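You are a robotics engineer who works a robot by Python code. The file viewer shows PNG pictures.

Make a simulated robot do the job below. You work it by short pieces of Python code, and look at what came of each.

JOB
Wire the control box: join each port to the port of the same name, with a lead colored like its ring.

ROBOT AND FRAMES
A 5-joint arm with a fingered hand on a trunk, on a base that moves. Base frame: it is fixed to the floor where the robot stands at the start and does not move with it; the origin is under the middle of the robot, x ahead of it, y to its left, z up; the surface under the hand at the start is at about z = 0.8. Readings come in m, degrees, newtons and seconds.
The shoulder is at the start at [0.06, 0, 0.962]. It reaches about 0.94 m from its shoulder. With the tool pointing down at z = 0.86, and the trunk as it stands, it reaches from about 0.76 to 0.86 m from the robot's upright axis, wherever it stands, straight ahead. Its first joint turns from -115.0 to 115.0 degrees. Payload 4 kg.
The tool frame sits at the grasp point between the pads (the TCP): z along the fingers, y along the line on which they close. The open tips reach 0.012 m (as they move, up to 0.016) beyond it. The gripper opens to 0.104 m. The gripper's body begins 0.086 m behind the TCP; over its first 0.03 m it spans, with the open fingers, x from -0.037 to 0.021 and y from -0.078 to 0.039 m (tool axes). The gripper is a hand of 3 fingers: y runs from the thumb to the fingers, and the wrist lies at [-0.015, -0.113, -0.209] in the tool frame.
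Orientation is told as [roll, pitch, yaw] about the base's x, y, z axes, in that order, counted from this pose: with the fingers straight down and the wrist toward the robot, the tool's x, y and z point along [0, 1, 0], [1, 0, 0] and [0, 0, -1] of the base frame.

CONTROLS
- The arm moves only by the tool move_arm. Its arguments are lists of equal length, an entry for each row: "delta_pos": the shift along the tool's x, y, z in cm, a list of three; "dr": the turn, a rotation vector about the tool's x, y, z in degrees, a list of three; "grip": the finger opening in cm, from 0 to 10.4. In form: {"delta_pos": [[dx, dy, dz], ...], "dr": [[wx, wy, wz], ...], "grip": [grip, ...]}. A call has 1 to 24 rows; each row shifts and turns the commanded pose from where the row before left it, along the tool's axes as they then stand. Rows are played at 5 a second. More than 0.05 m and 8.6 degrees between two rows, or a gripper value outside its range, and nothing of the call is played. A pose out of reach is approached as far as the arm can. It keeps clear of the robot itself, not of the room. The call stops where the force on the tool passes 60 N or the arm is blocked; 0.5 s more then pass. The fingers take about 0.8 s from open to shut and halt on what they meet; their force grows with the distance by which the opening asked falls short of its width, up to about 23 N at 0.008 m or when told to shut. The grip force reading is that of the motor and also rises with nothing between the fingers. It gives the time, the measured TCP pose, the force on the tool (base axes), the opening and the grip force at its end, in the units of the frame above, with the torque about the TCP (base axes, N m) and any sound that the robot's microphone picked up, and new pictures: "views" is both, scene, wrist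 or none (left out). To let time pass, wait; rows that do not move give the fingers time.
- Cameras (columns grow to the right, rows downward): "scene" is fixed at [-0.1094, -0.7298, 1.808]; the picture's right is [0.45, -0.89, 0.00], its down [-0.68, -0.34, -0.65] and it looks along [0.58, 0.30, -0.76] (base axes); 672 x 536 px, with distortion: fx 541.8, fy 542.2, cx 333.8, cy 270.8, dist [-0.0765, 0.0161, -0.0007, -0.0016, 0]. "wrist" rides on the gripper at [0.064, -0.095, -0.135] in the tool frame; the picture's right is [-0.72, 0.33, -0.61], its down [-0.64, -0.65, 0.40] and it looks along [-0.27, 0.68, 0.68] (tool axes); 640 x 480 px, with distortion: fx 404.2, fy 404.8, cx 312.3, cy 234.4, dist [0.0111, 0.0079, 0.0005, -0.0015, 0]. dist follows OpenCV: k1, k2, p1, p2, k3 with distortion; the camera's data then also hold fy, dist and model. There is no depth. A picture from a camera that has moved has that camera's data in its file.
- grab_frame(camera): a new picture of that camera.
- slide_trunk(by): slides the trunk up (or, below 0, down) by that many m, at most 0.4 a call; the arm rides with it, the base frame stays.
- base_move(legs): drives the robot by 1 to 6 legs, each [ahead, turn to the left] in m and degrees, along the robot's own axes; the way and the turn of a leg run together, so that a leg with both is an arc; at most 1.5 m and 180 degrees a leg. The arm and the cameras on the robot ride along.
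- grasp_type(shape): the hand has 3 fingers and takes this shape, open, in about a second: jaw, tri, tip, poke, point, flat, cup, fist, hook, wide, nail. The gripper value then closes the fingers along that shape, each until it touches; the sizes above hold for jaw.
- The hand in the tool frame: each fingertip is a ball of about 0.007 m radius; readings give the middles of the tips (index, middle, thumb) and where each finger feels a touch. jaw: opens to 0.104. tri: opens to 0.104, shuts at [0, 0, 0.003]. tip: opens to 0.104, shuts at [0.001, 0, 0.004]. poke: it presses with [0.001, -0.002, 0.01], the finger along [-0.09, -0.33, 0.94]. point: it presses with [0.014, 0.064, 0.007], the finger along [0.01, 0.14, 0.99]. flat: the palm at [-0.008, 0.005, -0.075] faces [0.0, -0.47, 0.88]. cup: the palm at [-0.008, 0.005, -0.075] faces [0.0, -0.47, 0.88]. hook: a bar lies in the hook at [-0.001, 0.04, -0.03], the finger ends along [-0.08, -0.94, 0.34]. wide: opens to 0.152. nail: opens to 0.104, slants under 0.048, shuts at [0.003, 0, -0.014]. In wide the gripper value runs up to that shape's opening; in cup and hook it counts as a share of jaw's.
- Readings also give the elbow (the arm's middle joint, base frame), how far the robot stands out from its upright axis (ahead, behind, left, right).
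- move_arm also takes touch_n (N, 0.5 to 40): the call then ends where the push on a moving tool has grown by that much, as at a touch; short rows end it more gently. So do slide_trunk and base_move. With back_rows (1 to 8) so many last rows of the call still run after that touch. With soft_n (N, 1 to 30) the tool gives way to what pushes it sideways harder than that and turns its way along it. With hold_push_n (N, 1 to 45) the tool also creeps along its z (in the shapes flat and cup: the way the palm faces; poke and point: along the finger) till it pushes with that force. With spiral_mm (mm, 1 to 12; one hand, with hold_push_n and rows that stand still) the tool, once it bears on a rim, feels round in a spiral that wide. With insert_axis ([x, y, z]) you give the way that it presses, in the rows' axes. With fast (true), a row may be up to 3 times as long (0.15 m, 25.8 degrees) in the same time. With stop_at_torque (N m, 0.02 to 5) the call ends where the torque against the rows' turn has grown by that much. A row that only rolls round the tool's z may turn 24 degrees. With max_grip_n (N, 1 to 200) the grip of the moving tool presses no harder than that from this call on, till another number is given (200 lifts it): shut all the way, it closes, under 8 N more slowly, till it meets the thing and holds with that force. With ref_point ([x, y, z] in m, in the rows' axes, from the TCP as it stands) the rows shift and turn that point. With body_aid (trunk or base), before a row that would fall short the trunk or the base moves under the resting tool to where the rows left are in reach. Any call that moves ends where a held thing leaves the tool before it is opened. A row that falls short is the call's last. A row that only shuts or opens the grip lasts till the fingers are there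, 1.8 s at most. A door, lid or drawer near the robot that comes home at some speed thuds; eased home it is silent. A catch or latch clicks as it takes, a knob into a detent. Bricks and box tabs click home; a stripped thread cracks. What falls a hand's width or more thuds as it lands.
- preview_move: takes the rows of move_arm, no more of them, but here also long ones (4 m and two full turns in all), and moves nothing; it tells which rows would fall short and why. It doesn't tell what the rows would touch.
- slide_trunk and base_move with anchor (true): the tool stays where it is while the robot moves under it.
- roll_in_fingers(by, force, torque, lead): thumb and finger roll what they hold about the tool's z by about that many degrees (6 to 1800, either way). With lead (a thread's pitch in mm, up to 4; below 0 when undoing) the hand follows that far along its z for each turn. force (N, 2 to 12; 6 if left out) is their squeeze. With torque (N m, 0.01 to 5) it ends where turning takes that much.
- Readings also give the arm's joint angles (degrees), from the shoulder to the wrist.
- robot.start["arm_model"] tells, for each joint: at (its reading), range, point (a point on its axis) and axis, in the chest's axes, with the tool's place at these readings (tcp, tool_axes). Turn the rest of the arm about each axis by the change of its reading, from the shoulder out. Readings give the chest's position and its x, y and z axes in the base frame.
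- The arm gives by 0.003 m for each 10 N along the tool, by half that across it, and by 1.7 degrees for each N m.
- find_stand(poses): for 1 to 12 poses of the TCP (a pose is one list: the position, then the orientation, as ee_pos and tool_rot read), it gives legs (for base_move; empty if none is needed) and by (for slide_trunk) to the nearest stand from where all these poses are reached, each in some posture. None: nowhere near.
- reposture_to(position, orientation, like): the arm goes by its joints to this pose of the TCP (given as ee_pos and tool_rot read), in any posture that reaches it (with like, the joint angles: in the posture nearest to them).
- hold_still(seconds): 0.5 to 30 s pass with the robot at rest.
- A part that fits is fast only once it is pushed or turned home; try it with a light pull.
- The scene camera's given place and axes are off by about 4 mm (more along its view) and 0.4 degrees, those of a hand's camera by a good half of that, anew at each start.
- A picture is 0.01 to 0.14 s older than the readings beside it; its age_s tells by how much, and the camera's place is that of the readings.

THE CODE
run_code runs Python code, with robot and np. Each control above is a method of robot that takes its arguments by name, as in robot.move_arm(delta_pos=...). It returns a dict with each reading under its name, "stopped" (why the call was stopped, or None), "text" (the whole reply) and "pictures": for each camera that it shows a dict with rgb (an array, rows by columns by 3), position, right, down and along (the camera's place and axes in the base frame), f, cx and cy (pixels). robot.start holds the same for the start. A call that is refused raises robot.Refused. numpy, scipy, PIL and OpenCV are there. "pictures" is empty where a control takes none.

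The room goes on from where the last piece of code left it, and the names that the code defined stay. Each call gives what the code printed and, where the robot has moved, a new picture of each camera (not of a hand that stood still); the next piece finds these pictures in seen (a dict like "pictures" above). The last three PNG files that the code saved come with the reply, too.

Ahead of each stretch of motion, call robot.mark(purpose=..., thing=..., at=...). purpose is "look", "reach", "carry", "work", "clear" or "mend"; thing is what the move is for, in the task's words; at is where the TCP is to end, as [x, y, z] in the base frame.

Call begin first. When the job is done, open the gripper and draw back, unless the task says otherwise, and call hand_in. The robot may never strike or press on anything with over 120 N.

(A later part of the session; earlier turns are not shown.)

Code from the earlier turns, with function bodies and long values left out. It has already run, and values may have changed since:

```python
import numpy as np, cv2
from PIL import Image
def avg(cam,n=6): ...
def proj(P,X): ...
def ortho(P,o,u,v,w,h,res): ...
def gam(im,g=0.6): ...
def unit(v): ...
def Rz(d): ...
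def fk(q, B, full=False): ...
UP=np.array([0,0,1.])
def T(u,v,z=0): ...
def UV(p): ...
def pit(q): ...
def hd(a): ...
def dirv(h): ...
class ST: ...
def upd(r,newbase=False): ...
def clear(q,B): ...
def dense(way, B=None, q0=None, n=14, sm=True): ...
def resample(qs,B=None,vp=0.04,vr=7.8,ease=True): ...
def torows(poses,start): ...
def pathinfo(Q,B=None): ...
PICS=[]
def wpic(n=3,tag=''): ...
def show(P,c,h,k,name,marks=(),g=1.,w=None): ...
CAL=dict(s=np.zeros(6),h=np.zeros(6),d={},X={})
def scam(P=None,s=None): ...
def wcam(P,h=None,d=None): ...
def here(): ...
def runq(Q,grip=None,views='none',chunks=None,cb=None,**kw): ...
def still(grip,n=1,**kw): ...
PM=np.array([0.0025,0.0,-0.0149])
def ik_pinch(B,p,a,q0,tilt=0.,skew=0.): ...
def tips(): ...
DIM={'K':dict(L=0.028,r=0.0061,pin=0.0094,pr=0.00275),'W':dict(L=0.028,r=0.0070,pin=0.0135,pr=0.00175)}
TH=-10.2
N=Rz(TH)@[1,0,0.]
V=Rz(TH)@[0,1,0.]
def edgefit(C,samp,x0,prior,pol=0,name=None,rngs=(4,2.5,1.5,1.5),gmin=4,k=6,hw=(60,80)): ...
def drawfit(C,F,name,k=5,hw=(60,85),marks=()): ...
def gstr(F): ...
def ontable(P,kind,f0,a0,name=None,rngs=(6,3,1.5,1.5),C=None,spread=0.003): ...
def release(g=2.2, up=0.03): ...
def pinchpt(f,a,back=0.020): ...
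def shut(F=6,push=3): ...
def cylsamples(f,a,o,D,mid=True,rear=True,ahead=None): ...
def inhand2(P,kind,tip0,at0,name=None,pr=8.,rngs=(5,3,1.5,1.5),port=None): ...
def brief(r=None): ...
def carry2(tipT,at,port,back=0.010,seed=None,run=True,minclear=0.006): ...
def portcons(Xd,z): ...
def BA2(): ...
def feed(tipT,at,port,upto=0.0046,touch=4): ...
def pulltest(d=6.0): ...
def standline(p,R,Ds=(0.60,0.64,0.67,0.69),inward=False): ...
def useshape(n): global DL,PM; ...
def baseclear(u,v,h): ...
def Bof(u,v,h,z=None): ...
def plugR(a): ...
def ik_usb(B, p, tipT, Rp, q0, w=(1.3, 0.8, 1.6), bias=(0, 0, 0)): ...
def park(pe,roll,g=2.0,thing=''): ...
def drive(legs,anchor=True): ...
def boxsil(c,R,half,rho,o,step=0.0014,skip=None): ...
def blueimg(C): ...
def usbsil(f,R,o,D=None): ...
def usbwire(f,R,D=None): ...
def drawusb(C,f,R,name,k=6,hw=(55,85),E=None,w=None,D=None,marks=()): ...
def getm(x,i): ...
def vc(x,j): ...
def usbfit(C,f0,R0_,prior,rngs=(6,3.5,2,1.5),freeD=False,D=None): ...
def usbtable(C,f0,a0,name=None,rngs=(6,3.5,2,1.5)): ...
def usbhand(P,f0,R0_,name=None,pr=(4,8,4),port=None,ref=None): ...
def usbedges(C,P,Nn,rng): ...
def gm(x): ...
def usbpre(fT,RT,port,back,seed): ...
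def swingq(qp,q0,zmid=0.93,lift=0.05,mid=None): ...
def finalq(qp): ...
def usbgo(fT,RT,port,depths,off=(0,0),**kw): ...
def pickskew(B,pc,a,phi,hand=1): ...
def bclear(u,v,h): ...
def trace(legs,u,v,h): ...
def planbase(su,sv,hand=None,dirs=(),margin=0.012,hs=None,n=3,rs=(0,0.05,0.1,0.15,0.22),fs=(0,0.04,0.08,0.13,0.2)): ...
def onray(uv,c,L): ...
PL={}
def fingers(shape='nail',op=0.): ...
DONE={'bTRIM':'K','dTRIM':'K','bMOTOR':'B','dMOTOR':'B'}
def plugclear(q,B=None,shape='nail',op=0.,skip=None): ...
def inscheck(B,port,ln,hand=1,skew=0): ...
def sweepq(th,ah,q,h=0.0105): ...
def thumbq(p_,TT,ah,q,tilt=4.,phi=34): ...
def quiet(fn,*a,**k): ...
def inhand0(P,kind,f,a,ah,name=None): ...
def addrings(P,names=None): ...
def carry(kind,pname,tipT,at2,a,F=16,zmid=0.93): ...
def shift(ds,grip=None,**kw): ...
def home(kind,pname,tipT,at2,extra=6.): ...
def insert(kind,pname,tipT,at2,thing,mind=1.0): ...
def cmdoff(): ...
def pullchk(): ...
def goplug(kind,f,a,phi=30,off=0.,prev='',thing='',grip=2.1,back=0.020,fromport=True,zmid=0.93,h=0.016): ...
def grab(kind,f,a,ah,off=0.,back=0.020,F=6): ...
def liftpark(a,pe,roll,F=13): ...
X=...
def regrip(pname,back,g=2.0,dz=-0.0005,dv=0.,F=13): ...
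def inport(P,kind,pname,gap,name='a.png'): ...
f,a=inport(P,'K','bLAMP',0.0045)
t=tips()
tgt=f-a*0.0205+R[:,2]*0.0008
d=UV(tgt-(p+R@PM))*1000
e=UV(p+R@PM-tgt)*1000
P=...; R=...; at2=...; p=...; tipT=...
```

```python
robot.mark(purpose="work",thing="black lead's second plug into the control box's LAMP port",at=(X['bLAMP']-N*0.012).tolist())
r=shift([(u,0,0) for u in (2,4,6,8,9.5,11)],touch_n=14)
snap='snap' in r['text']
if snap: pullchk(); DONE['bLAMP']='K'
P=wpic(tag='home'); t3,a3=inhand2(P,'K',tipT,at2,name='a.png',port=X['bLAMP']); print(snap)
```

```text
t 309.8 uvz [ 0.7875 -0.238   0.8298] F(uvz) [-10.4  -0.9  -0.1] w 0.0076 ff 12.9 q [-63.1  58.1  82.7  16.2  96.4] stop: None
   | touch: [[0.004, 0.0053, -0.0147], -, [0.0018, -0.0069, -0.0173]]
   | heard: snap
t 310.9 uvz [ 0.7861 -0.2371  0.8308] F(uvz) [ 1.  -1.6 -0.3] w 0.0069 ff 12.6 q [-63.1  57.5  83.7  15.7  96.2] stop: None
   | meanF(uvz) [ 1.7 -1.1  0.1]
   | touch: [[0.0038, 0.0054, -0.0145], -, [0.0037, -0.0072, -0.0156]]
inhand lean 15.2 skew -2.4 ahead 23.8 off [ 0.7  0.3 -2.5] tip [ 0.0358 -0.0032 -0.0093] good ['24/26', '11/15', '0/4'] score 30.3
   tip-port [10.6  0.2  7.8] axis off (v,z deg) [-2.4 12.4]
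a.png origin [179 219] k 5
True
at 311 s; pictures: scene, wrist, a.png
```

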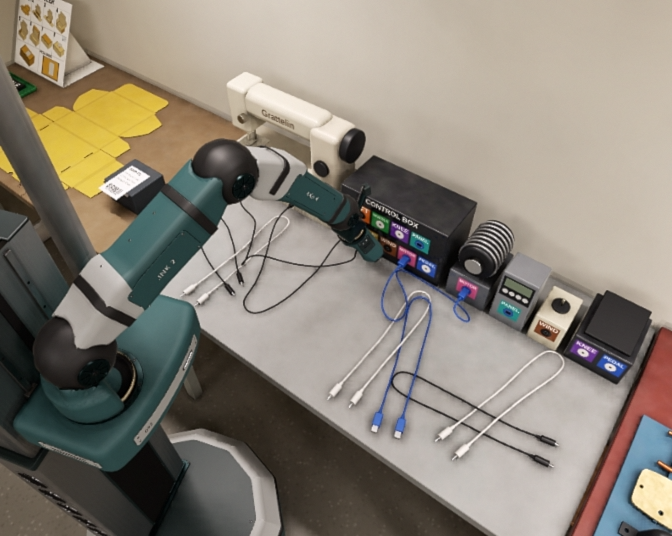

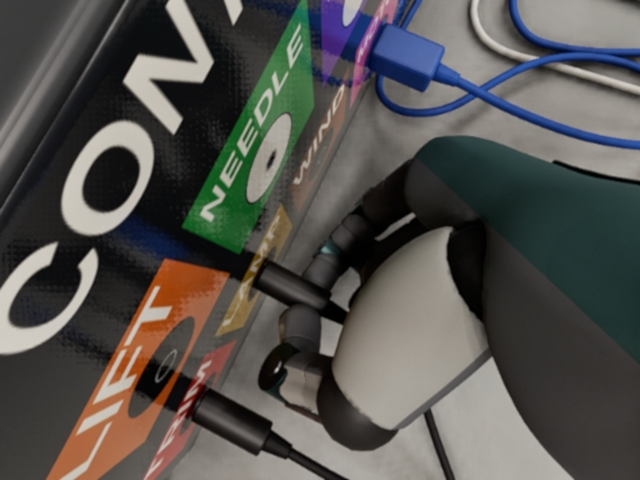

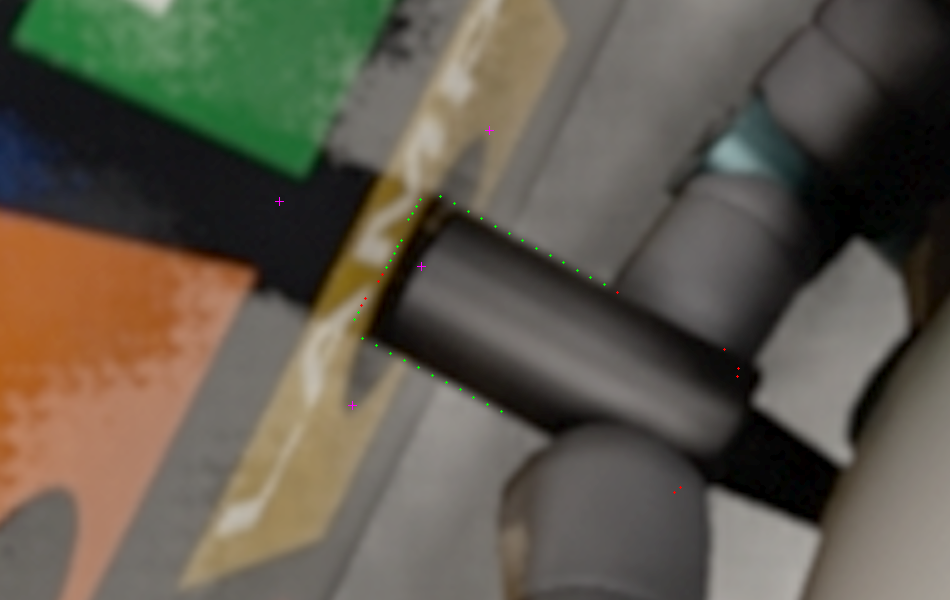

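```python
S=avg('scene',6); C=scam(S)
import inspect
print(PL.keys())
for n in ('K2a','K2b'):
    f,a=PL[n]; f,a=ontable(None,'K',f,a,C=C,rngs=(2,1.2,1),spread=0.003); PL[n]=(f,a); print(n,UV(f),hd(a)-TH)
def topuv(C,u0,u1,v0,v1,name,res=0.0005,z=0.806,marks=()):
    im=np.ascontiguousarray(gam(ortho(C,T(u1,v1,z),-V,-N,v1-v0,u1-u0,res),.8))
    for u in np.arange(np.ceil(u0*20)/20,u1,0.05):
        for v in np.arange(np.ceil(v0*20)/20,v1,0.05):
            px=(int((v1-v)/res),int((u1-u)/res)); cv2.circle(im,px,2,(255,0,0),-1)
            if abs(u-np.ceil(u0*20)/20)<1e-6: cv2.putText(im,'%.2f'%v,(px[0]-15,px[1]+14),0,0.4,(255,0,0),1)
            if v>v1-0.05: cv2.putText(im,'%.2f'%u,(px[0]+3,px[1]-3),0,0.4,(255,0,0),1)
    for m in marks:
        u,v,_=UV(m); cv2.drawMarker(im,(int((v1-v)/res),int((u1-u)/res)),(255,0,255),cv2.MARKER_CROSS,9,1)
    Image.fromarray(im).save(name)
topuv(C,0.38,0.84,-0.35,0.2,'a.png',marks=[PL['K2a'][0],PL['K2b'][0]])
```

```text
dict_keys(['K1a', 'K1b', 'K2a', 'K2b', 'W1a', 'W1b', 'W2a', 'W2b'])
ontable front [ 0.4731 -0.1597  0.8072] moved [-0.5 -0.3] hd -116.9 pitch 1.9 good ['44/44', '13/15', '4/4'] score 54.8
K2a [ 0.4939 -0.0734  0.8072] -106.65525812363227
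ontable front [ 0.5095 -0.1608  0.8072] moved [-8.8 -0.5] hd -133.3 pitch -1.7 good ['44/44', '13/15', '4/4'] score 58.4
K2b [ 0.5299 -0.068   0.8072] -123.09430653062323
at 311 s; pictures: a.png
```

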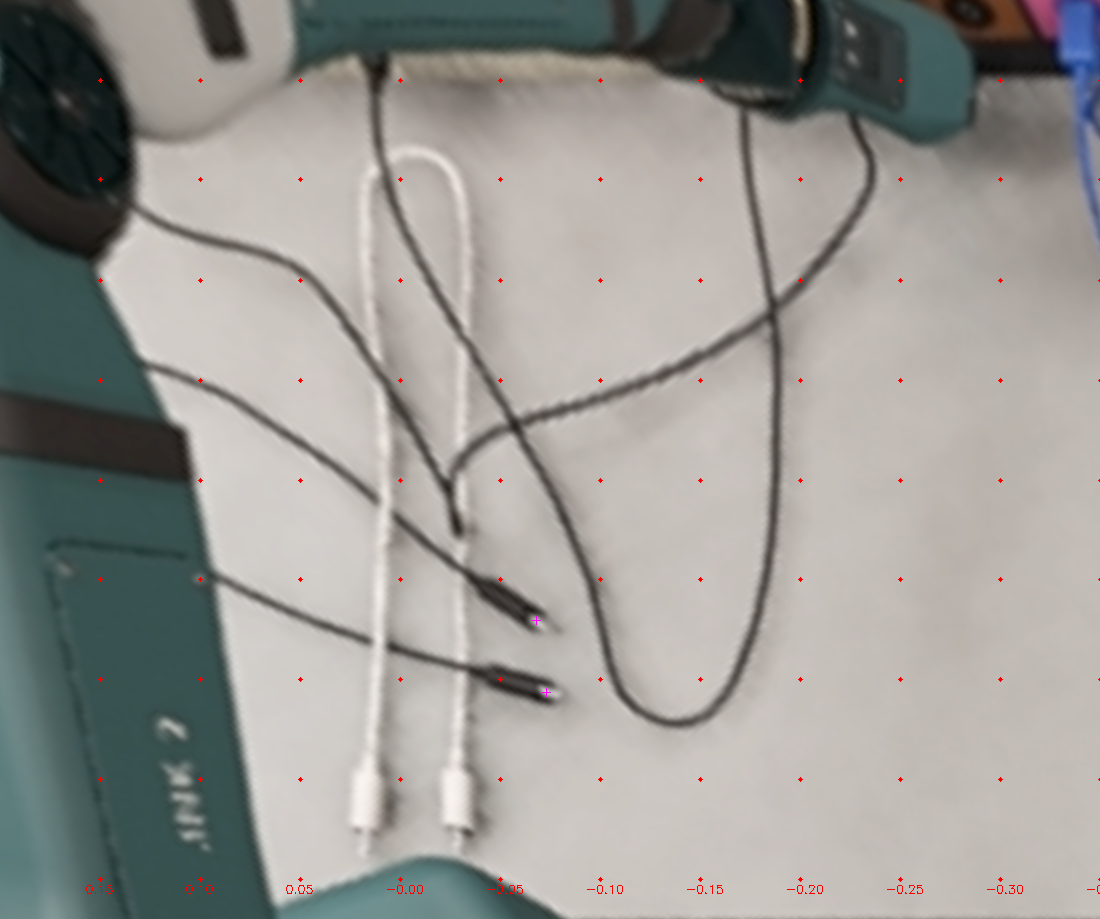

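```python
import dis
for n in ('K2a','K2b'):
    f,a=PL[n]
    for phi in (24,28,32,36):
        q,e,sk=pickskew(ST.B,pinchpt(f,a),a,phi); print(n,phi,round(e,1),round(sk,1),q.round())
for p_ in ('dLIFT','bLIFT'):
    for ln in (24,28,32,36): print(p_,ln,inscheck(ST.B,X[p_],ln))
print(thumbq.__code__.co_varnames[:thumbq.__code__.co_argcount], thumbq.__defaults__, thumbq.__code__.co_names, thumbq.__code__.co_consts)
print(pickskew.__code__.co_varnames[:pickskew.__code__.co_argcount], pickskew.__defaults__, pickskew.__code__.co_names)
dis.dis(thumbq)
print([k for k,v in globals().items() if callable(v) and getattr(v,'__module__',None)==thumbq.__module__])
```

```text
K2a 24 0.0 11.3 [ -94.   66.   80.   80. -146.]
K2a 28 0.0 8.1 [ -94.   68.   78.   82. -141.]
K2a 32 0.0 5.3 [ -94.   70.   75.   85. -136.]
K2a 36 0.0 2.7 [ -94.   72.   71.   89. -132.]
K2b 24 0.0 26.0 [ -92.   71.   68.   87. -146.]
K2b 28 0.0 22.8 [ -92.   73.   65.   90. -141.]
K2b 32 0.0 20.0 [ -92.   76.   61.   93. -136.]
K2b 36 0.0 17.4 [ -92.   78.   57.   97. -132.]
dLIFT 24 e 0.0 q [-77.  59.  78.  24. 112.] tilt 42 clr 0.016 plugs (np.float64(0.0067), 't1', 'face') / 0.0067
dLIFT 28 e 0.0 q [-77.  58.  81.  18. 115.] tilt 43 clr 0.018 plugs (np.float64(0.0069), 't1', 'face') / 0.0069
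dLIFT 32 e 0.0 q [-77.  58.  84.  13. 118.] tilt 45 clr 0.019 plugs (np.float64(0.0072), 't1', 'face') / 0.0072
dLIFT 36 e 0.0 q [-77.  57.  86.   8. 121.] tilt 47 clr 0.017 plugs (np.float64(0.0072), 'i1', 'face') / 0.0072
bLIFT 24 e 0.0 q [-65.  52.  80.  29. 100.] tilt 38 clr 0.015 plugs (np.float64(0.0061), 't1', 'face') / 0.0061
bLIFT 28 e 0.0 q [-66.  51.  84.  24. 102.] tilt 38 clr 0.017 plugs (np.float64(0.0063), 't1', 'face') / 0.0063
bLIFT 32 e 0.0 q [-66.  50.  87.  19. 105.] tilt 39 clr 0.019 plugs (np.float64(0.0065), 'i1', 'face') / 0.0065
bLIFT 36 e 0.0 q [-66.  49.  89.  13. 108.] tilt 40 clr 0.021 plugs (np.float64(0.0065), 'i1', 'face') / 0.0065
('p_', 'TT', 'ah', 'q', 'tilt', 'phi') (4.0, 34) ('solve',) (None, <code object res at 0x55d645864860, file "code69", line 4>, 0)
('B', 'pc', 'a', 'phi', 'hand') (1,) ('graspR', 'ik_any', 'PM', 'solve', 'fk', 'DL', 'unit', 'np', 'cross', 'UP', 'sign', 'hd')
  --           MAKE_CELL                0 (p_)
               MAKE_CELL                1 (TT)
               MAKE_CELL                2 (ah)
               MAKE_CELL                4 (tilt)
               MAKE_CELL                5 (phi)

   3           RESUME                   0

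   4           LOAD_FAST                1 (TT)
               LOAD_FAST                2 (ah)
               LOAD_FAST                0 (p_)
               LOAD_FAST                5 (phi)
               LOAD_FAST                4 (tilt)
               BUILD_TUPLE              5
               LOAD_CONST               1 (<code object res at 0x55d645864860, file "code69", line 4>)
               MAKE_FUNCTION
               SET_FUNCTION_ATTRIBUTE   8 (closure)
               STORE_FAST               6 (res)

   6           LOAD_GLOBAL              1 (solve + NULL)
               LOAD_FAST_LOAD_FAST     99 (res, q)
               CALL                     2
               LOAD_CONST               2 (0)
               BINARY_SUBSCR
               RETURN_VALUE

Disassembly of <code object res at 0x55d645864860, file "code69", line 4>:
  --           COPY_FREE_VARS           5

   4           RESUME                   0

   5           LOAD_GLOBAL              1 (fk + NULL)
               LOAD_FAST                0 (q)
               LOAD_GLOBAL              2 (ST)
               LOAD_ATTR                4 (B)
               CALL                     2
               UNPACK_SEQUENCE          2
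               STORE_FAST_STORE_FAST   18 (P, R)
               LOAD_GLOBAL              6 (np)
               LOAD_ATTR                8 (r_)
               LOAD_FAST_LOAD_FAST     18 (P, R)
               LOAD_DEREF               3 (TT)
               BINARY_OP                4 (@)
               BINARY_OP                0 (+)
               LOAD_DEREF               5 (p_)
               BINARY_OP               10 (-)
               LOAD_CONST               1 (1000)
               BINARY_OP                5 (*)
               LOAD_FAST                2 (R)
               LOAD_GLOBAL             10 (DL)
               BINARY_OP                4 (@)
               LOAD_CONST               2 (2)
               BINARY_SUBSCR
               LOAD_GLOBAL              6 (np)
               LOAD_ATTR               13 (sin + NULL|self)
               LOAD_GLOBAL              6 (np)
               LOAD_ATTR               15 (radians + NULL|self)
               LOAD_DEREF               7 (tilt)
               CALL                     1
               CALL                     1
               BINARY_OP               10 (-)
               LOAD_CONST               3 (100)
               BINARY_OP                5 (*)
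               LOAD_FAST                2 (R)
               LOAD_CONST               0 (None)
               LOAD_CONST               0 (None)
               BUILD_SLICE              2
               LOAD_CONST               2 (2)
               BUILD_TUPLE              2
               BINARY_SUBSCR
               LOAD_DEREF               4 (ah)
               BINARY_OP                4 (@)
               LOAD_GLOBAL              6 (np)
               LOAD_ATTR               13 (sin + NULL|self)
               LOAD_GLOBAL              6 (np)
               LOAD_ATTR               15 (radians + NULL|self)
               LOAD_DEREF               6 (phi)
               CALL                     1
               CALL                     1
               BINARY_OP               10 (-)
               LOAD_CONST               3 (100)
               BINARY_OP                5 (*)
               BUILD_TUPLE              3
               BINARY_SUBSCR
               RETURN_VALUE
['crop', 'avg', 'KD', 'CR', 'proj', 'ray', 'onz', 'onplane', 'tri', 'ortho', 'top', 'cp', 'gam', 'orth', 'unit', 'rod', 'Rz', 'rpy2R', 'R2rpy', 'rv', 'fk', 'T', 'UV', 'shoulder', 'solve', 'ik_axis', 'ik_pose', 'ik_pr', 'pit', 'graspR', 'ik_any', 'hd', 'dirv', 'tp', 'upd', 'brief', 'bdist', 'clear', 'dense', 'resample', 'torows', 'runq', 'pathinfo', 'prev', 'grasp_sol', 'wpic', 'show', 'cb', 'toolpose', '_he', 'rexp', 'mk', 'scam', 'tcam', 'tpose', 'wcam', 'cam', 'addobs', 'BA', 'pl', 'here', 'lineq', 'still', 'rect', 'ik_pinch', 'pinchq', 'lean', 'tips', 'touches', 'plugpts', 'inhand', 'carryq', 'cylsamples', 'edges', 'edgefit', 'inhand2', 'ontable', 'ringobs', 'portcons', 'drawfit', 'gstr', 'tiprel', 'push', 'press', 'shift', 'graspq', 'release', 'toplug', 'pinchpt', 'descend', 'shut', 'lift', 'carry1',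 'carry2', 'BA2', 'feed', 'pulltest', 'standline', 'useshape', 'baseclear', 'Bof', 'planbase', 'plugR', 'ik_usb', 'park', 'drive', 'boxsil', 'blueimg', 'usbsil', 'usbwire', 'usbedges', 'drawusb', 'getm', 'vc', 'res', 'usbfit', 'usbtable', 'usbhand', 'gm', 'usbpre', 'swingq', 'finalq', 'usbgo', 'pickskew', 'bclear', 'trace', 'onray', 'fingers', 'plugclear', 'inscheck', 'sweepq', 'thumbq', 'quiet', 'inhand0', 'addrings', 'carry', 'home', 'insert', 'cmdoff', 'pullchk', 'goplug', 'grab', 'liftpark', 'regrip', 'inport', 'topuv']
at 311 s; pictures: none, as the robot has not moved
```

```python
for L in ST.log:
    if L.get('shape')=='nail' and L['gripper_width']>0.03: print(L['time'],L['gripper_width'],L['fingertips'])
dis.dis(cmdoff); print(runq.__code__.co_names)
print([ (P['id'],P['tag'],P['r']['time'],P['r']['gripper_width']) for P in PICS[-30:]])
```

```text
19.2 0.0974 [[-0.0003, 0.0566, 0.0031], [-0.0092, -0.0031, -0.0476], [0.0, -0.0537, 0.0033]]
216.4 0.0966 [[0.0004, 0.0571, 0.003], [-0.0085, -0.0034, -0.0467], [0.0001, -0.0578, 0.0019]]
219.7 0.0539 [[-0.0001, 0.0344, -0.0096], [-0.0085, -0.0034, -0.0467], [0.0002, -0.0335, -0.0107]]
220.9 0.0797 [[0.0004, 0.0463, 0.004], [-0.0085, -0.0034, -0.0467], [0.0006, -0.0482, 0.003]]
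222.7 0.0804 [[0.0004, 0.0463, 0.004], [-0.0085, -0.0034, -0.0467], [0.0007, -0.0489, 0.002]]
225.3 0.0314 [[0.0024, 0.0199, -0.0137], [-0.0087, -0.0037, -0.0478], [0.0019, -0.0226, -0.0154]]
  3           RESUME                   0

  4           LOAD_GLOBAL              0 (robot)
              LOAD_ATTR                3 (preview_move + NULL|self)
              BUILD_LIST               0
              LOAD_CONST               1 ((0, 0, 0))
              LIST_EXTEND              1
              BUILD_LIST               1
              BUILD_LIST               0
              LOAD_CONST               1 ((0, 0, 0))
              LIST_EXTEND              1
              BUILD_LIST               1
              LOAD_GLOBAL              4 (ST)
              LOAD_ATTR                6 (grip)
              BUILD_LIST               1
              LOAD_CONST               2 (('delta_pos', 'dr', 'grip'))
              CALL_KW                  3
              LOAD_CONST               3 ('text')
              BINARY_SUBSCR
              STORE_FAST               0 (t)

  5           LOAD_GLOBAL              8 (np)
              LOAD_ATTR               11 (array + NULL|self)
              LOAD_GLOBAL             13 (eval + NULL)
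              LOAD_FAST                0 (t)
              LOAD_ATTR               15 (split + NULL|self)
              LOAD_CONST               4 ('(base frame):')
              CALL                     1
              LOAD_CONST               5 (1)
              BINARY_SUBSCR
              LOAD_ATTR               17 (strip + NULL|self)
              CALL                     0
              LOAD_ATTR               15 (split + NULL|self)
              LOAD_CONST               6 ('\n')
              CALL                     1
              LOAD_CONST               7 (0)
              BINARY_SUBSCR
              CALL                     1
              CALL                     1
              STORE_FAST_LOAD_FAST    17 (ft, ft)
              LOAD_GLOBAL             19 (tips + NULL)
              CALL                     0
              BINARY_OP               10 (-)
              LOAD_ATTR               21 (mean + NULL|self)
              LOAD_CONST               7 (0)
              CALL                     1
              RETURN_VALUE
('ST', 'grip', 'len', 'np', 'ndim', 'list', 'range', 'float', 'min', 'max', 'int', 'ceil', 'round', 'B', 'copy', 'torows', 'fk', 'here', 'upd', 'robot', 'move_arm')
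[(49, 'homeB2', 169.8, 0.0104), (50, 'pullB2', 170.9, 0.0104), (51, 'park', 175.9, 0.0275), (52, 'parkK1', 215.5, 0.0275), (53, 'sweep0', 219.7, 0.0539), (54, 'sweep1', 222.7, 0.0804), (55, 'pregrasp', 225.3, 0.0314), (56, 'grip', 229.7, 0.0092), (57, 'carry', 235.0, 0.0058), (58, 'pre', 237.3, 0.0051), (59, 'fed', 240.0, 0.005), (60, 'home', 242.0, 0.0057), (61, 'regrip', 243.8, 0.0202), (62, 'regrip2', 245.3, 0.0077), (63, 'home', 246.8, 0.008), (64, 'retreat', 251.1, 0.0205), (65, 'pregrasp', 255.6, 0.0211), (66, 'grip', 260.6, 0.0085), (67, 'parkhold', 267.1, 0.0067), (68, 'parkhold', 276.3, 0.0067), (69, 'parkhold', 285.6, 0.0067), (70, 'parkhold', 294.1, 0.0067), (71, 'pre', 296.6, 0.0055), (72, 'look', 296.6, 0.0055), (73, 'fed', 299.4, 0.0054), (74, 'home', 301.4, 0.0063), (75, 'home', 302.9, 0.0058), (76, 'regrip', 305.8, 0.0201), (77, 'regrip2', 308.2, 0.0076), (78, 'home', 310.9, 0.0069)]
at 311 s; pictures: none, as the robot has not moved
```

```python
print(robot.preview_move(delta_pos=[[0,0,0]],dr=[[0,0,0]],grip=[0])['text']); print(UV(cmdoff())*1000); print(tips())
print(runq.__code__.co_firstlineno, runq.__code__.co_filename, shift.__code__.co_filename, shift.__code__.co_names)
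show(PICS[54],(320,240),240,1.5,'a.png',w=320,g=.8)
```

```text
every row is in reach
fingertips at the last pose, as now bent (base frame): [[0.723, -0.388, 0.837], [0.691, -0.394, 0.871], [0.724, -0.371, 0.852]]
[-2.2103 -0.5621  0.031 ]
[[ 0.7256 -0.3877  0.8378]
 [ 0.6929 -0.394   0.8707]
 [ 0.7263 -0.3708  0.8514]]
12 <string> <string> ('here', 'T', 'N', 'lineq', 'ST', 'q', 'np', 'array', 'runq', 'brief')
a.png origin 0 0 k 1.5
at 311 s; pictures: scene, wrist, a.png
```

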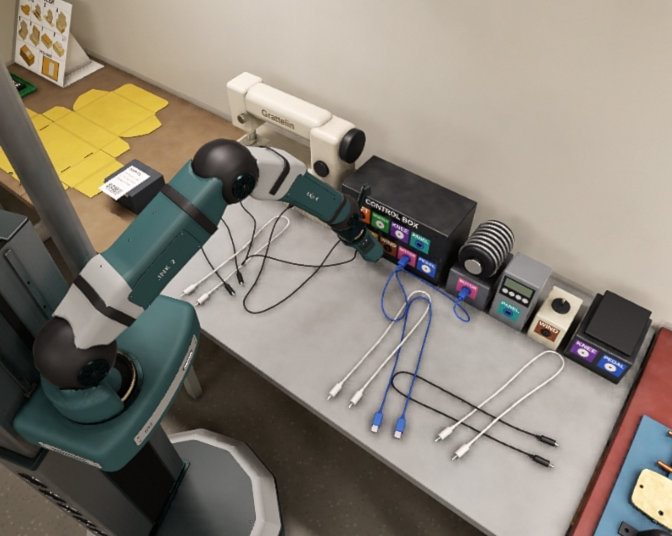

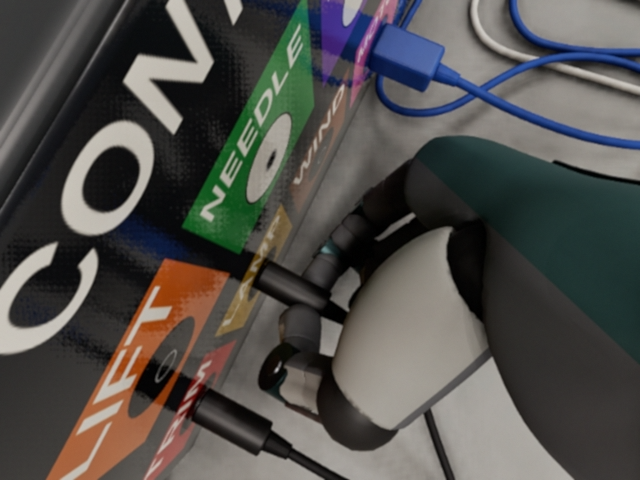

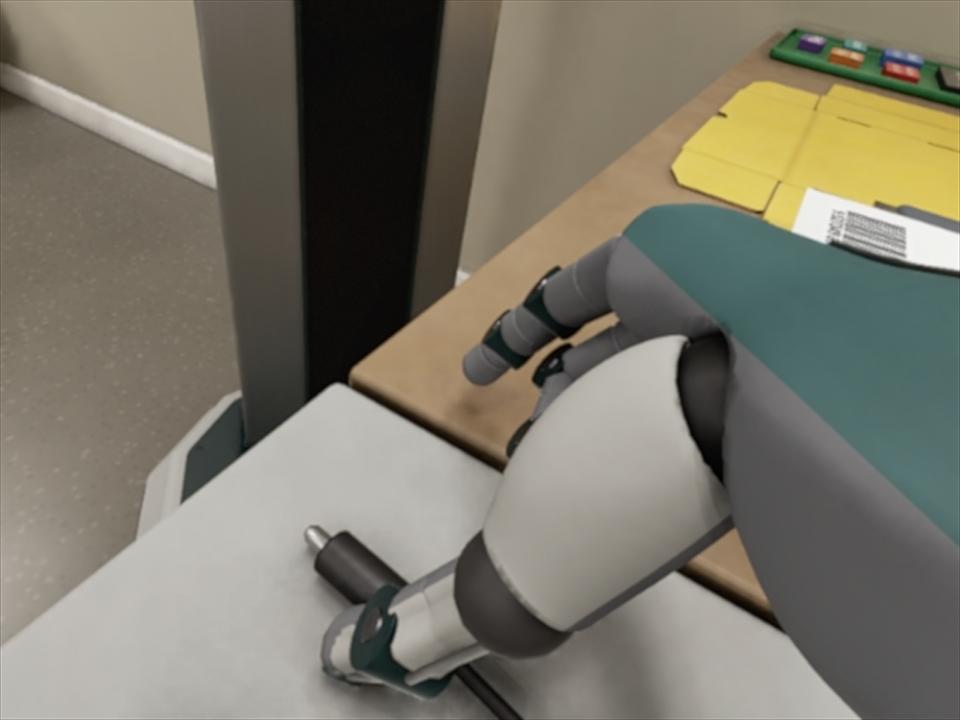

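```python
src='''
def cmdpose():
    p,R=here(); o=cmdoff()
    return (p+o if np.linalg.norm(o)>0.0016 else p),R
def runq(Q,grip=None,views='none',chunks=None,cb=None,cmd=False,**kw):
    g0=ST.grip; n=len(Q)
    G=[g0]*n if grip is None else (list(grip) if np.ndim(grip) else [float(g0+(grip-g0)*min(1,(i+1)/max(1,min(n,5)))) for i in range(n)])
    k=int(np.ceil(n/24)); idx=chunks or [int(round(n*(i+1)/k)) for i in range(k)]
    i0=0; B=ST.B.copy()
    for i1 in idx:
        dp,dr=torows([fk(q,B) for q in Q[i0:i1]],cmdpose() if cmd and i0==0 else here())
        r=upd(robot.move_arm(delta_pos=dp,dr=dr,grip=G[i0:i1],views=views,**kw)); ST.grip=G[i1-1]; i0=i1
        if cb: cb(r)
        if r['stopped']: break
    return r
def toq(qh,q0,zmid=0.93,fromport=True,over=0.07):
    p=fk(q0,ST.B)[0]; ph=fk(qh,ST.B)[0]
    p1=p-N*0.06+UP*0.05 if fromport else p
    pm=0.55*ph+0.45*p1; pm[2]=zmid; sg=np.sign(qh[4]-q0[4])*min(1,abs(qh[4]-q0[4])/100)
    way=([(p1,pit(q0)+4*abs(sg),q0[4]+10*sg)] if fromport else [])+[(pm,(pit(q0)+pit(qh))/2,(q0[4]+qh[4])/2),(ph+UP*over,pit(qh),qh[4]-4*sg),(ph,pit(qh),qh[4])]
    return resample(dense(way,q0=q0))
'''
exec(src); open('lib26.py','w').write(src)
IT=np.array([0.0004,0.0463,0.004]); ahs=dirv(257+TH)
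s0=T(0.5174,-0.0542,0.8005+0.0090); sd=dirv(345+TH)
f,a=PL['K2b']; q,e,sk=pickskew(ST.B,pinchpt(f,a),a,32)
qh=thumbq(s0+UP*0.02,IT,ahs,q,-7,32); p,R=fk(qh,ST.B); print(qh.round(),'thumb',UV(p+R@[0.0006,-0.0485,0.0025]),'y',UV(R[:,1]).round(2),'z',UV(R[:,2]).round(2),clear(qh,ST.B))
Qr=release(); Q=np.r_[Qr,toq(qh,Qr[-1])]; pathinfo(Q[4:]); n=len(Q); n1=max(n-22,12)
robot.mark(purpose="clear",thing="black lead's plug in the control box's LAMP port",at=fk(Q[n1-1],ST.B)[0].tolist()); runq(Q[:n1],grip=[2.0]*n1); wpic(tag='retreat')
robot.mark(purpose="reach",thing="black lead's plug for LIFT, to part it from its twin",at=p.tolist())
runq(Q[n1:],grip=8.0); brief(); P=wpic(tag='sweep0'); print(ST.r['fingertips']); print([UV(t) for t in tips()])
for n_ in ('K2a','K2b'):
    PL[n_]=ontable(P,'K',*PL[n_],name=None,rngs=(5,3,1.5,1.5),spread=0.002); print(UV(PL[n_][0]),hd(PL[n_][1])-TH)
show(P,(260,250),110,3,'a.png',w=150,g=.8,marks=proj(wcam(P),[s0,PL['K2a'][0],PL['K2b'][0]]));
```

```text
[ -90.   69.   65.   91. -131.] thumb [ 0.6076 -0.0824  0.8373] y [-0.95  0.3  -0.07] z [-0.11 -0.52 -0.85] (np.float64(0.05322019279287339), 6)
rows 36 min clear 0.053 part 6 row 35 qmin [ -90.   43.   65.   16. -131.] qmax [-61.  69.  96.  93.  93.]
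t 319.9 uvz [ 0.5622 -0.067   0.835 ] F(uvz) [-0.1  0.6  0. ] w 0.0779 ff 0.1 q [ -90.    68.6   65.2   90.1 -130.6] stop: None
[[-0.0003, 0.0472, 0.004], [-0.0085, -0.0037, -0.0467], [0.0003, -0.048, 0.0032]]
[array([ 0.5174, -0.0551,  0.8284]), array([ 0.5734, -0.0378,  0.8708]), array([ 0.6076, -0.0844,  0.8364])]
ontable front [ 0.475  -0.1598  0.8072] moved [ 1.9 -0.1] hd -116.0 pitch -0.3 good ['15/44', '15/15', '0/4'] score 27.9
[ 0.4958 -0.0731  0.8072] -105.83499355186271
ontable front [ 0.5118 -0.1599  0.8071] moved [2.4 0.8] hd -134.3 pitch 0.2 good ['42/44', '15/15', '0/4'] score 44.3
[ 0.5321 -0.0668  0.8071] -124.08665117449384
a.png origin 110 140 k 3
at 320 s; pictures: scene, wrist, a.png
```

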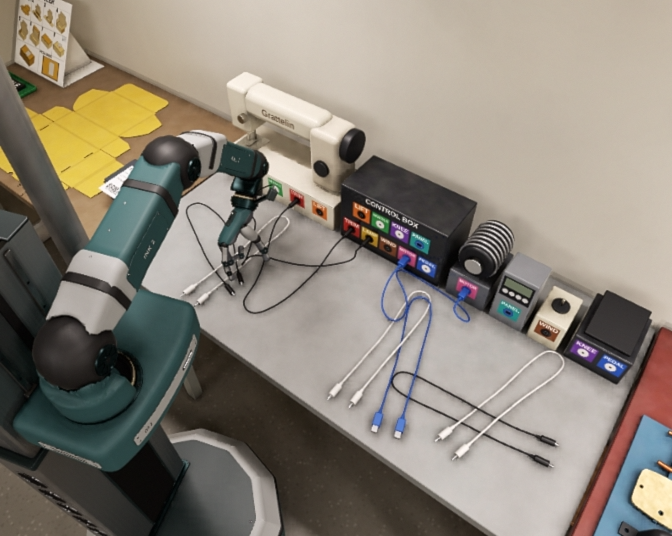

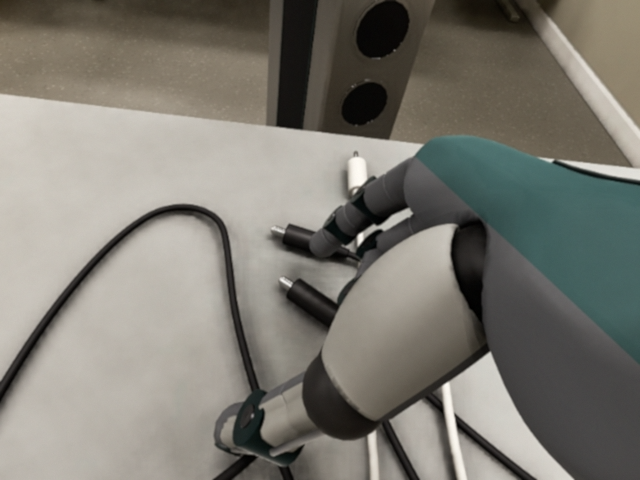

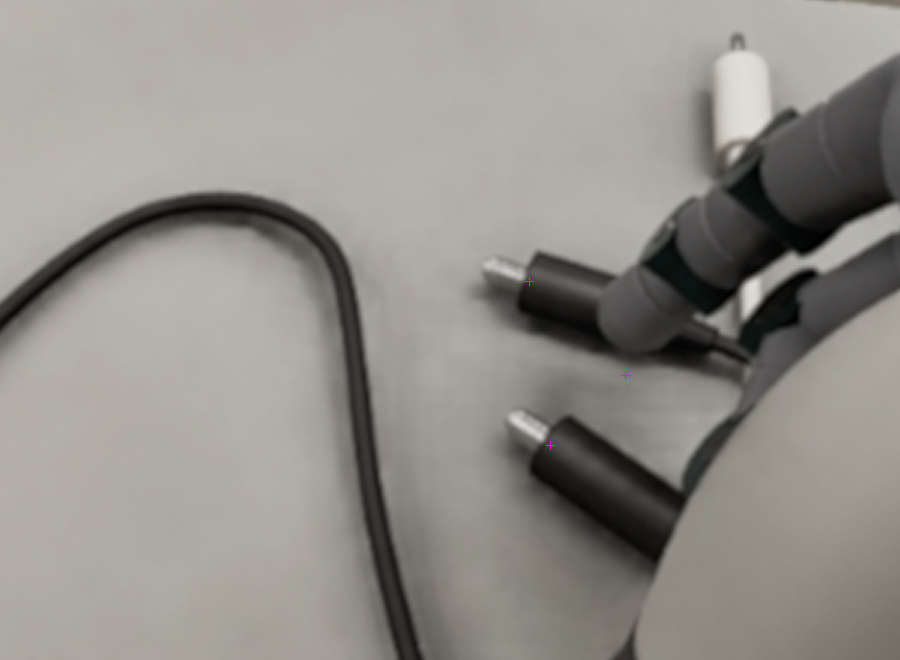

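```python
IT=np.array([-0.0003,0.0472,0.004]); s0=T(0.5195,-0.0535,0.8005+0.0092)
pts=[s0+UP*0.010,s0+UP*0.002,s0+sd*0.003]+[s0+sd*d for d in (0.009,0.015,0.021,0.0265,0.028)]+[s0+sd*0.026+UP*0.008,s0+sd*0.022+UP*0.019]
q=ST.q; Q=[]
for p_ in pts: q=thumbq(p_,IT,ahs,q,-7,32); Q.append(q)
fe=T(0.553,-0.075,0.8072); ae=dirv(258+TH); pc=pinchpt(fe,ae); q_,e,sk=pickskew(ST.B,pc,ae,31); ah=Rz(sk)@ae
qh,_=ik_pinch(ST.B,pc+UP*0.017,ah,q_); qh2,_=ik_pinch(ST.B,pc+UP*0.034,ah,q_); print(sk,qh.round(),q.round())
Q+=[q+(qh2-q)*t for t in (0.25,0.5,0.75,1.)]+[qh2*0.5+qh*0.5,qh]; Q=np.array(Q)
G=[8.]*10+[6,4,2.1,2.1,2.1,2.1]
robot.mark(purpose="work",thing="black lead's plug for LIFT, pushed away from its twin",at=fk(Q[7],ST.B)[0].tolist())
runq(Q[:10],grip=G[:10],touch_n=6); brief()
if not ST.r['stopped']:
    P=wpic(tag='sweep1'); fe,ae=ontable(P,'K',fe,ae,name='a.png',rngs=(8,4,2,1.5),spread=0.004); print(UV(fe),hd(ae)-TH)
```

```text
-1.697153876440268 [ -91.   75.   58.   96. -137.] [ -88.   73.   56.   95. -131.]
t 323.4 uvz [ 0.5874 -0.0714  0.8356] F(uvz) [0.3 0.4 0.6] w 0.0779 ff 0.0 q [ -88.4   73.2   55.5   95.5 -131. ] stop: None
ontable front [ 0.5304 -0.1741  0.8072] moved [-0.6 -2.4] hd -122.9 pitch -0.4 good ['36/44', '15/15', '2/4'] score 41.1
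a.png origin [215 229] k 5
[ 0.5528 -0.0775  0.8072] -112.6755958626683
at 324 s; pictures: scene, wrist, a.png
```

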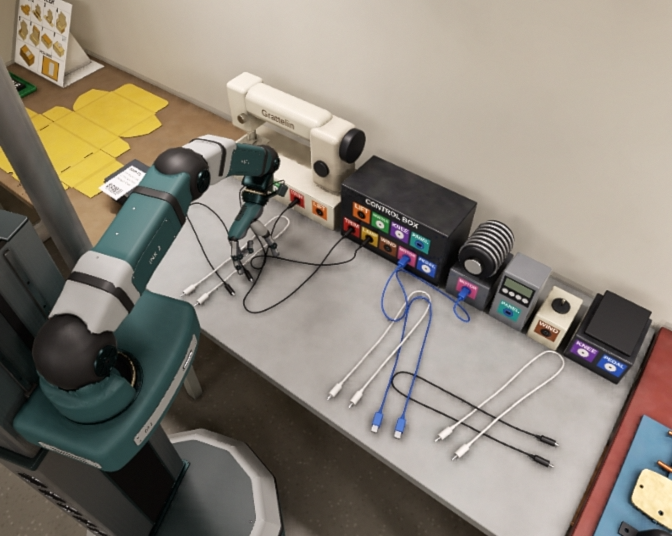

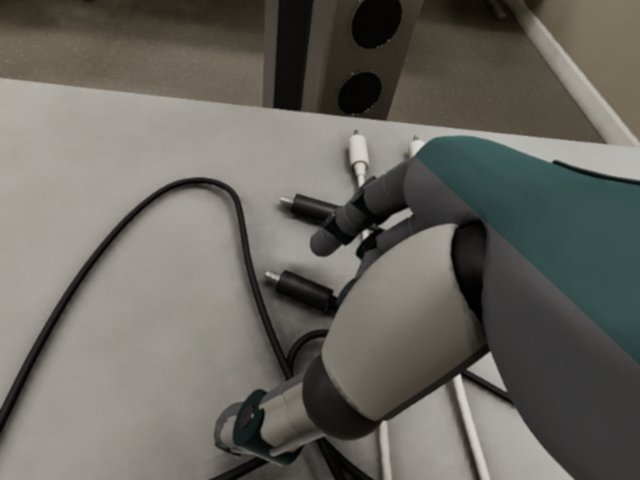

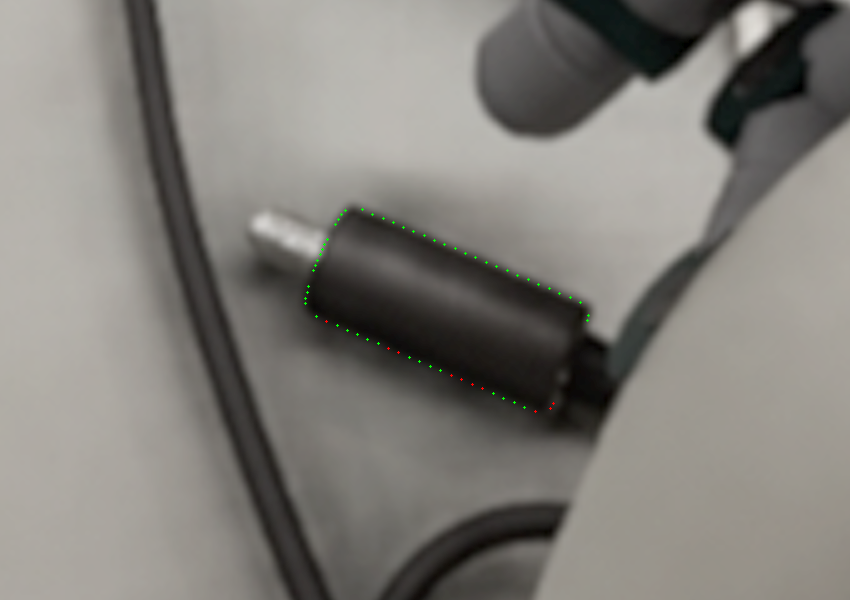

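```python
PL['K2b']=(fe,ae); pc=pinchpt(fe,ae); q_,e,sk=pickskew(ST.B,pc,ae,32); ah=Rz(sk)@ae; print(sk,q_.round())
def fingpts(q,op=0.007):
    p,R=fk(q,ST.B); return [p+R@s_[:3] for nm,s_ in fingers('nail',op) if nm in('i0','t0','t1','i1')][::1]
qg,_=ik_pinch(ST.B,pc,ah,q_); FP=fingpts(qg); print([UV(x).round(3).tolist() for x in FP])
topuv(wcam(P),0.46,0.68,-0.16,0.04,'a.png',res=0.00025,z=0.804,marks=FP)
S=avg('scene',4); topuv(scam(S),0.46,0.68,-0.16,0.04,'b.png',res=0.00025,z=0.804,marks=FP)
```

```text
7.727200582122066 [ -90.   79.   54.   97. -136.]
[[0.544, -0.057, 0.809], [0.538, -0.055, 0.809], [0.531, -0.052, 0.81], [0.525, -0.05, 0.811], [0.525, -0.045, 0.818], [0.525, -0.041, 0.826], [0.58, -0.064, 0.808], [0.587, -0.065, 0.809], [0.594, -0.066, 0.809], [0.601, -0.067, 0.81], [0.606, -0.062, 0.818], [0.611, -0.056, 0.827]]
at 324 s; pictures: a.png, b.png
```

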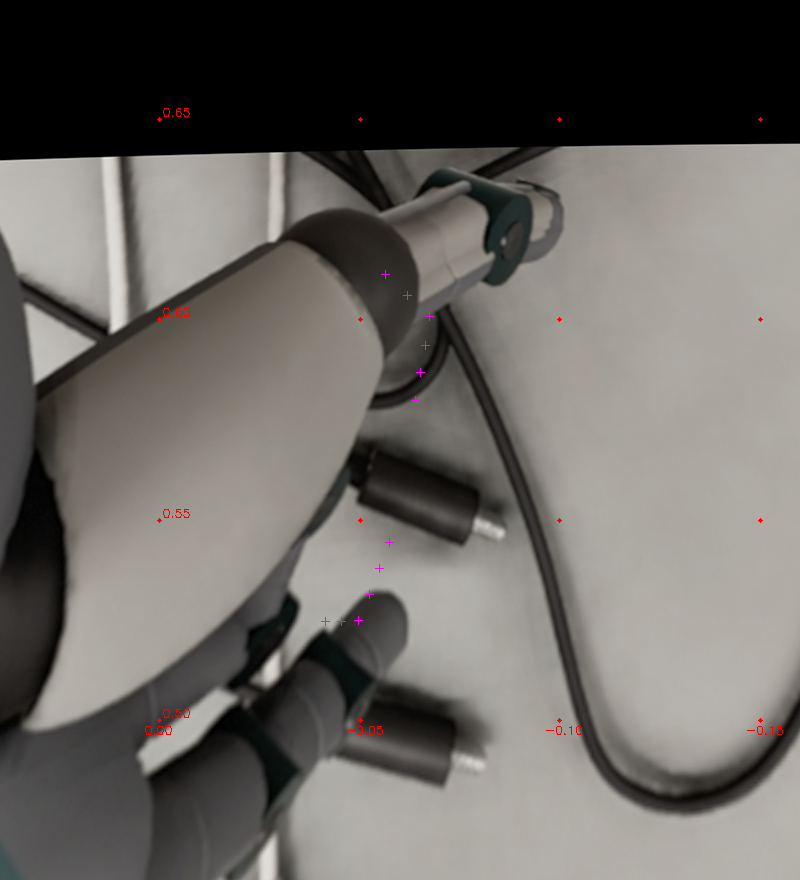

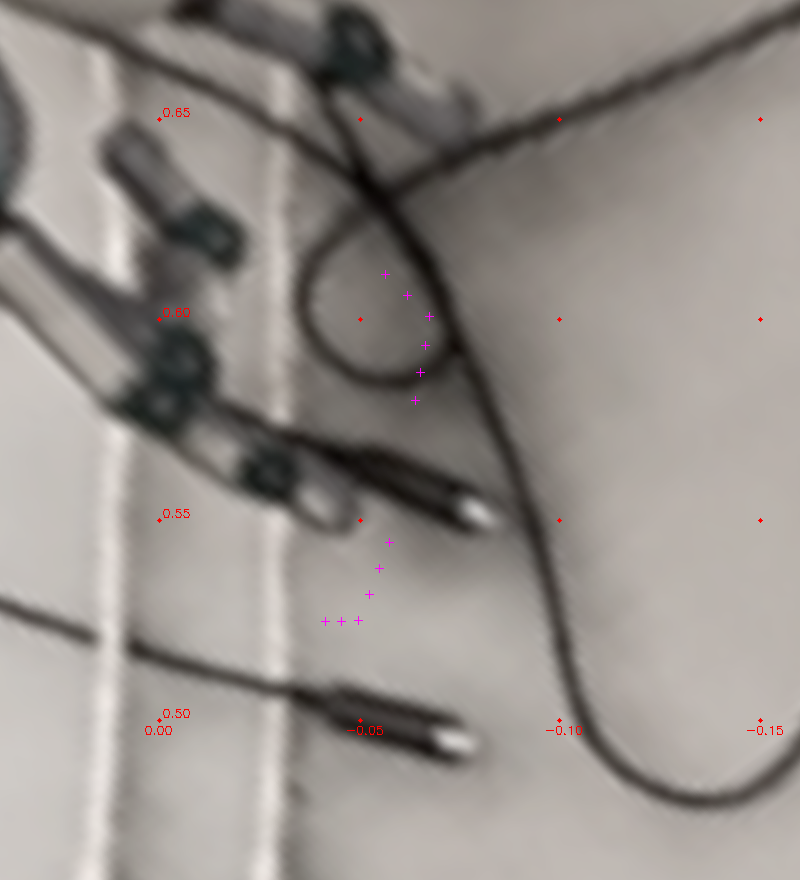

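```python
f,a=PL['K2a']; pc=pinchpt(f,a); q_,e,sk=pickskew(ST.B,pc,a,31); ah=Rz(sk)@a; print(sk)
qh,_=ik_pinch(ST.B,pc+UP*0.017,ah,q_); qh2,_=ik_pinch(ST.B,pc+UP*0.036,ah,q_); q=ST.q
Q=np.array([q+(qh2-q)*t for t in (0.15,0.4,0.7,0.95)]+[qh2*0.5+qh*0.5,qh]); print([UV(fk(x,ST.B)[0]).round(3).tolist() for x in Q])
robot.mark(purpose="reach",thing="black lead's first plug for LIFT",at=pc.tolist())
runq(Q,grip=[5,2.1,2.1,2.1,2.1,2.1]); brief(); P=wpic(tag='pregrasp')
f,a=ontable(P,'K',f,a,name='b.png',rngs=(5,3,1.5,1.5),spread=0.002); print(ST.r['fingertips'])
```

```text
5.077076774046844
[[0.575, -0.069, 0.834], [0.554, -0.064, 0.832], [0.528, -0.061, 0.831], [0.504, -0.059, 0.831], [0.5, -0.059, 0.821], [0.5, -0.059, 0.812]]
t 325.3 uvz [ 0.4989 -0.0585  0.8097] F(uvz) [-0.3 -0.7 -0.3] w 0.0218 ff 0.0 q [ -93.9   67.    76.9   85.2 -137.2] stop: None
ontable front [ 0.475  -0.1592  0.8071] moved [-0.   0.6] hd -116.6 pitch -0.6 good ['23/44', '15/15', '2/4'] score 35.5
b.png origin [200 255] k 5
[[0.0027, 0.0166, -0.0148], [-0.0092, -0.0045, -0.0498], [0.0014, -0.0189, -0.0154]]
at 325 s; pictures: scene, wrist, b.png
```

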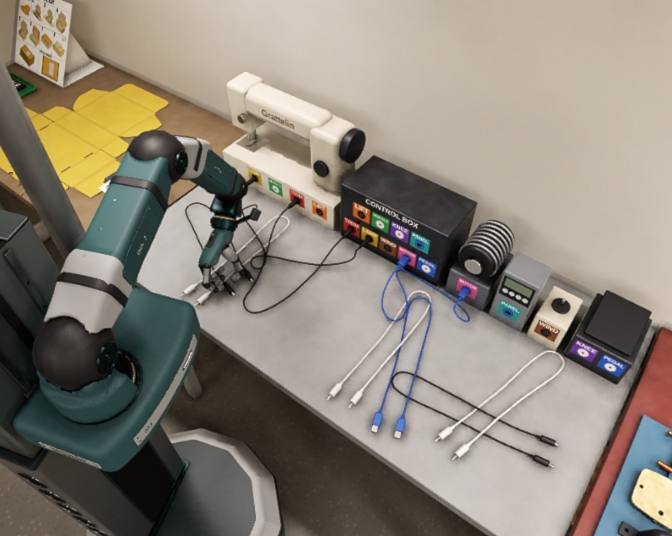

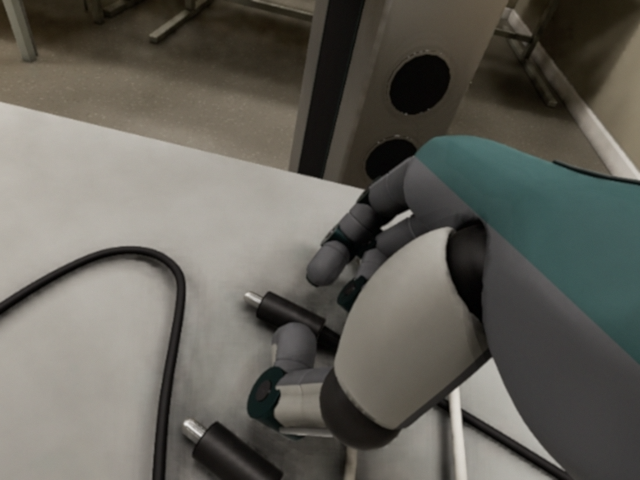

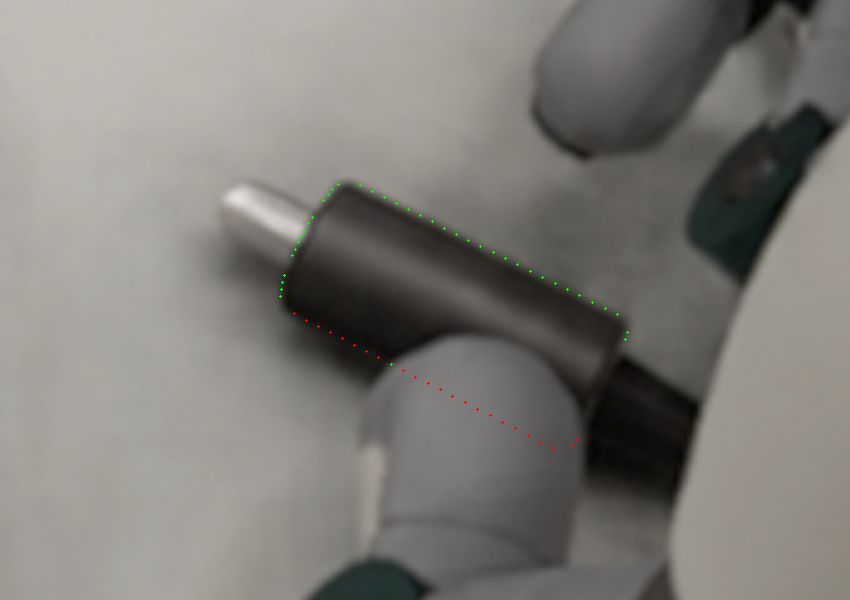

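```python
tipT,at2=grab('K',f,a,ah,back=0.021)
```

```text
t 327.9 uvz [ 0.5006 -0.0556  0.7959] F(uvz) [-0.6 -0.1  0.8] w 0.0211 ff 0.1 q [ -94.    69.6   74.4   85.5 -137. ] stop: stopped in row 10: the force on the tool changed by as much as was asked
   | touch: [-, -, [-0.0025, -0.0207, -0.0067]]
tips-pc mm [[-16.3, 8.3, 0.5], [18.3, -4.4, 0.5]] lean 31.3
t 329.9 uvz [ 0.5001 -0.0569  0.7951] F(uvz) [0.1 1.7 2.6] w 0.0078 ff 6.4 q [ -94.    69.7   74.3   85.5 -137. ] stop: None
   | meanF(uvz) [0.5 0.9 3.4]
   | touch: [[0.0032, 0.0052, -0.0128], -, [0.0017, -0.0082, -0.0143]]
[[0.4752, -0.1369, 0.8098], [0.497, -0.1441, 0.8101]]
inhand lean 31.2 skew 1.7 ahead 21.3 off [-1.3 -0.1  2.1] tip [ 0.0282 -0.0007  0.0025] good ['17/26', '15/15', '0/4'] score 24.6
a.png origin [180 231] k 5
at 330 s; pictures: scene, wrist, a.png
```

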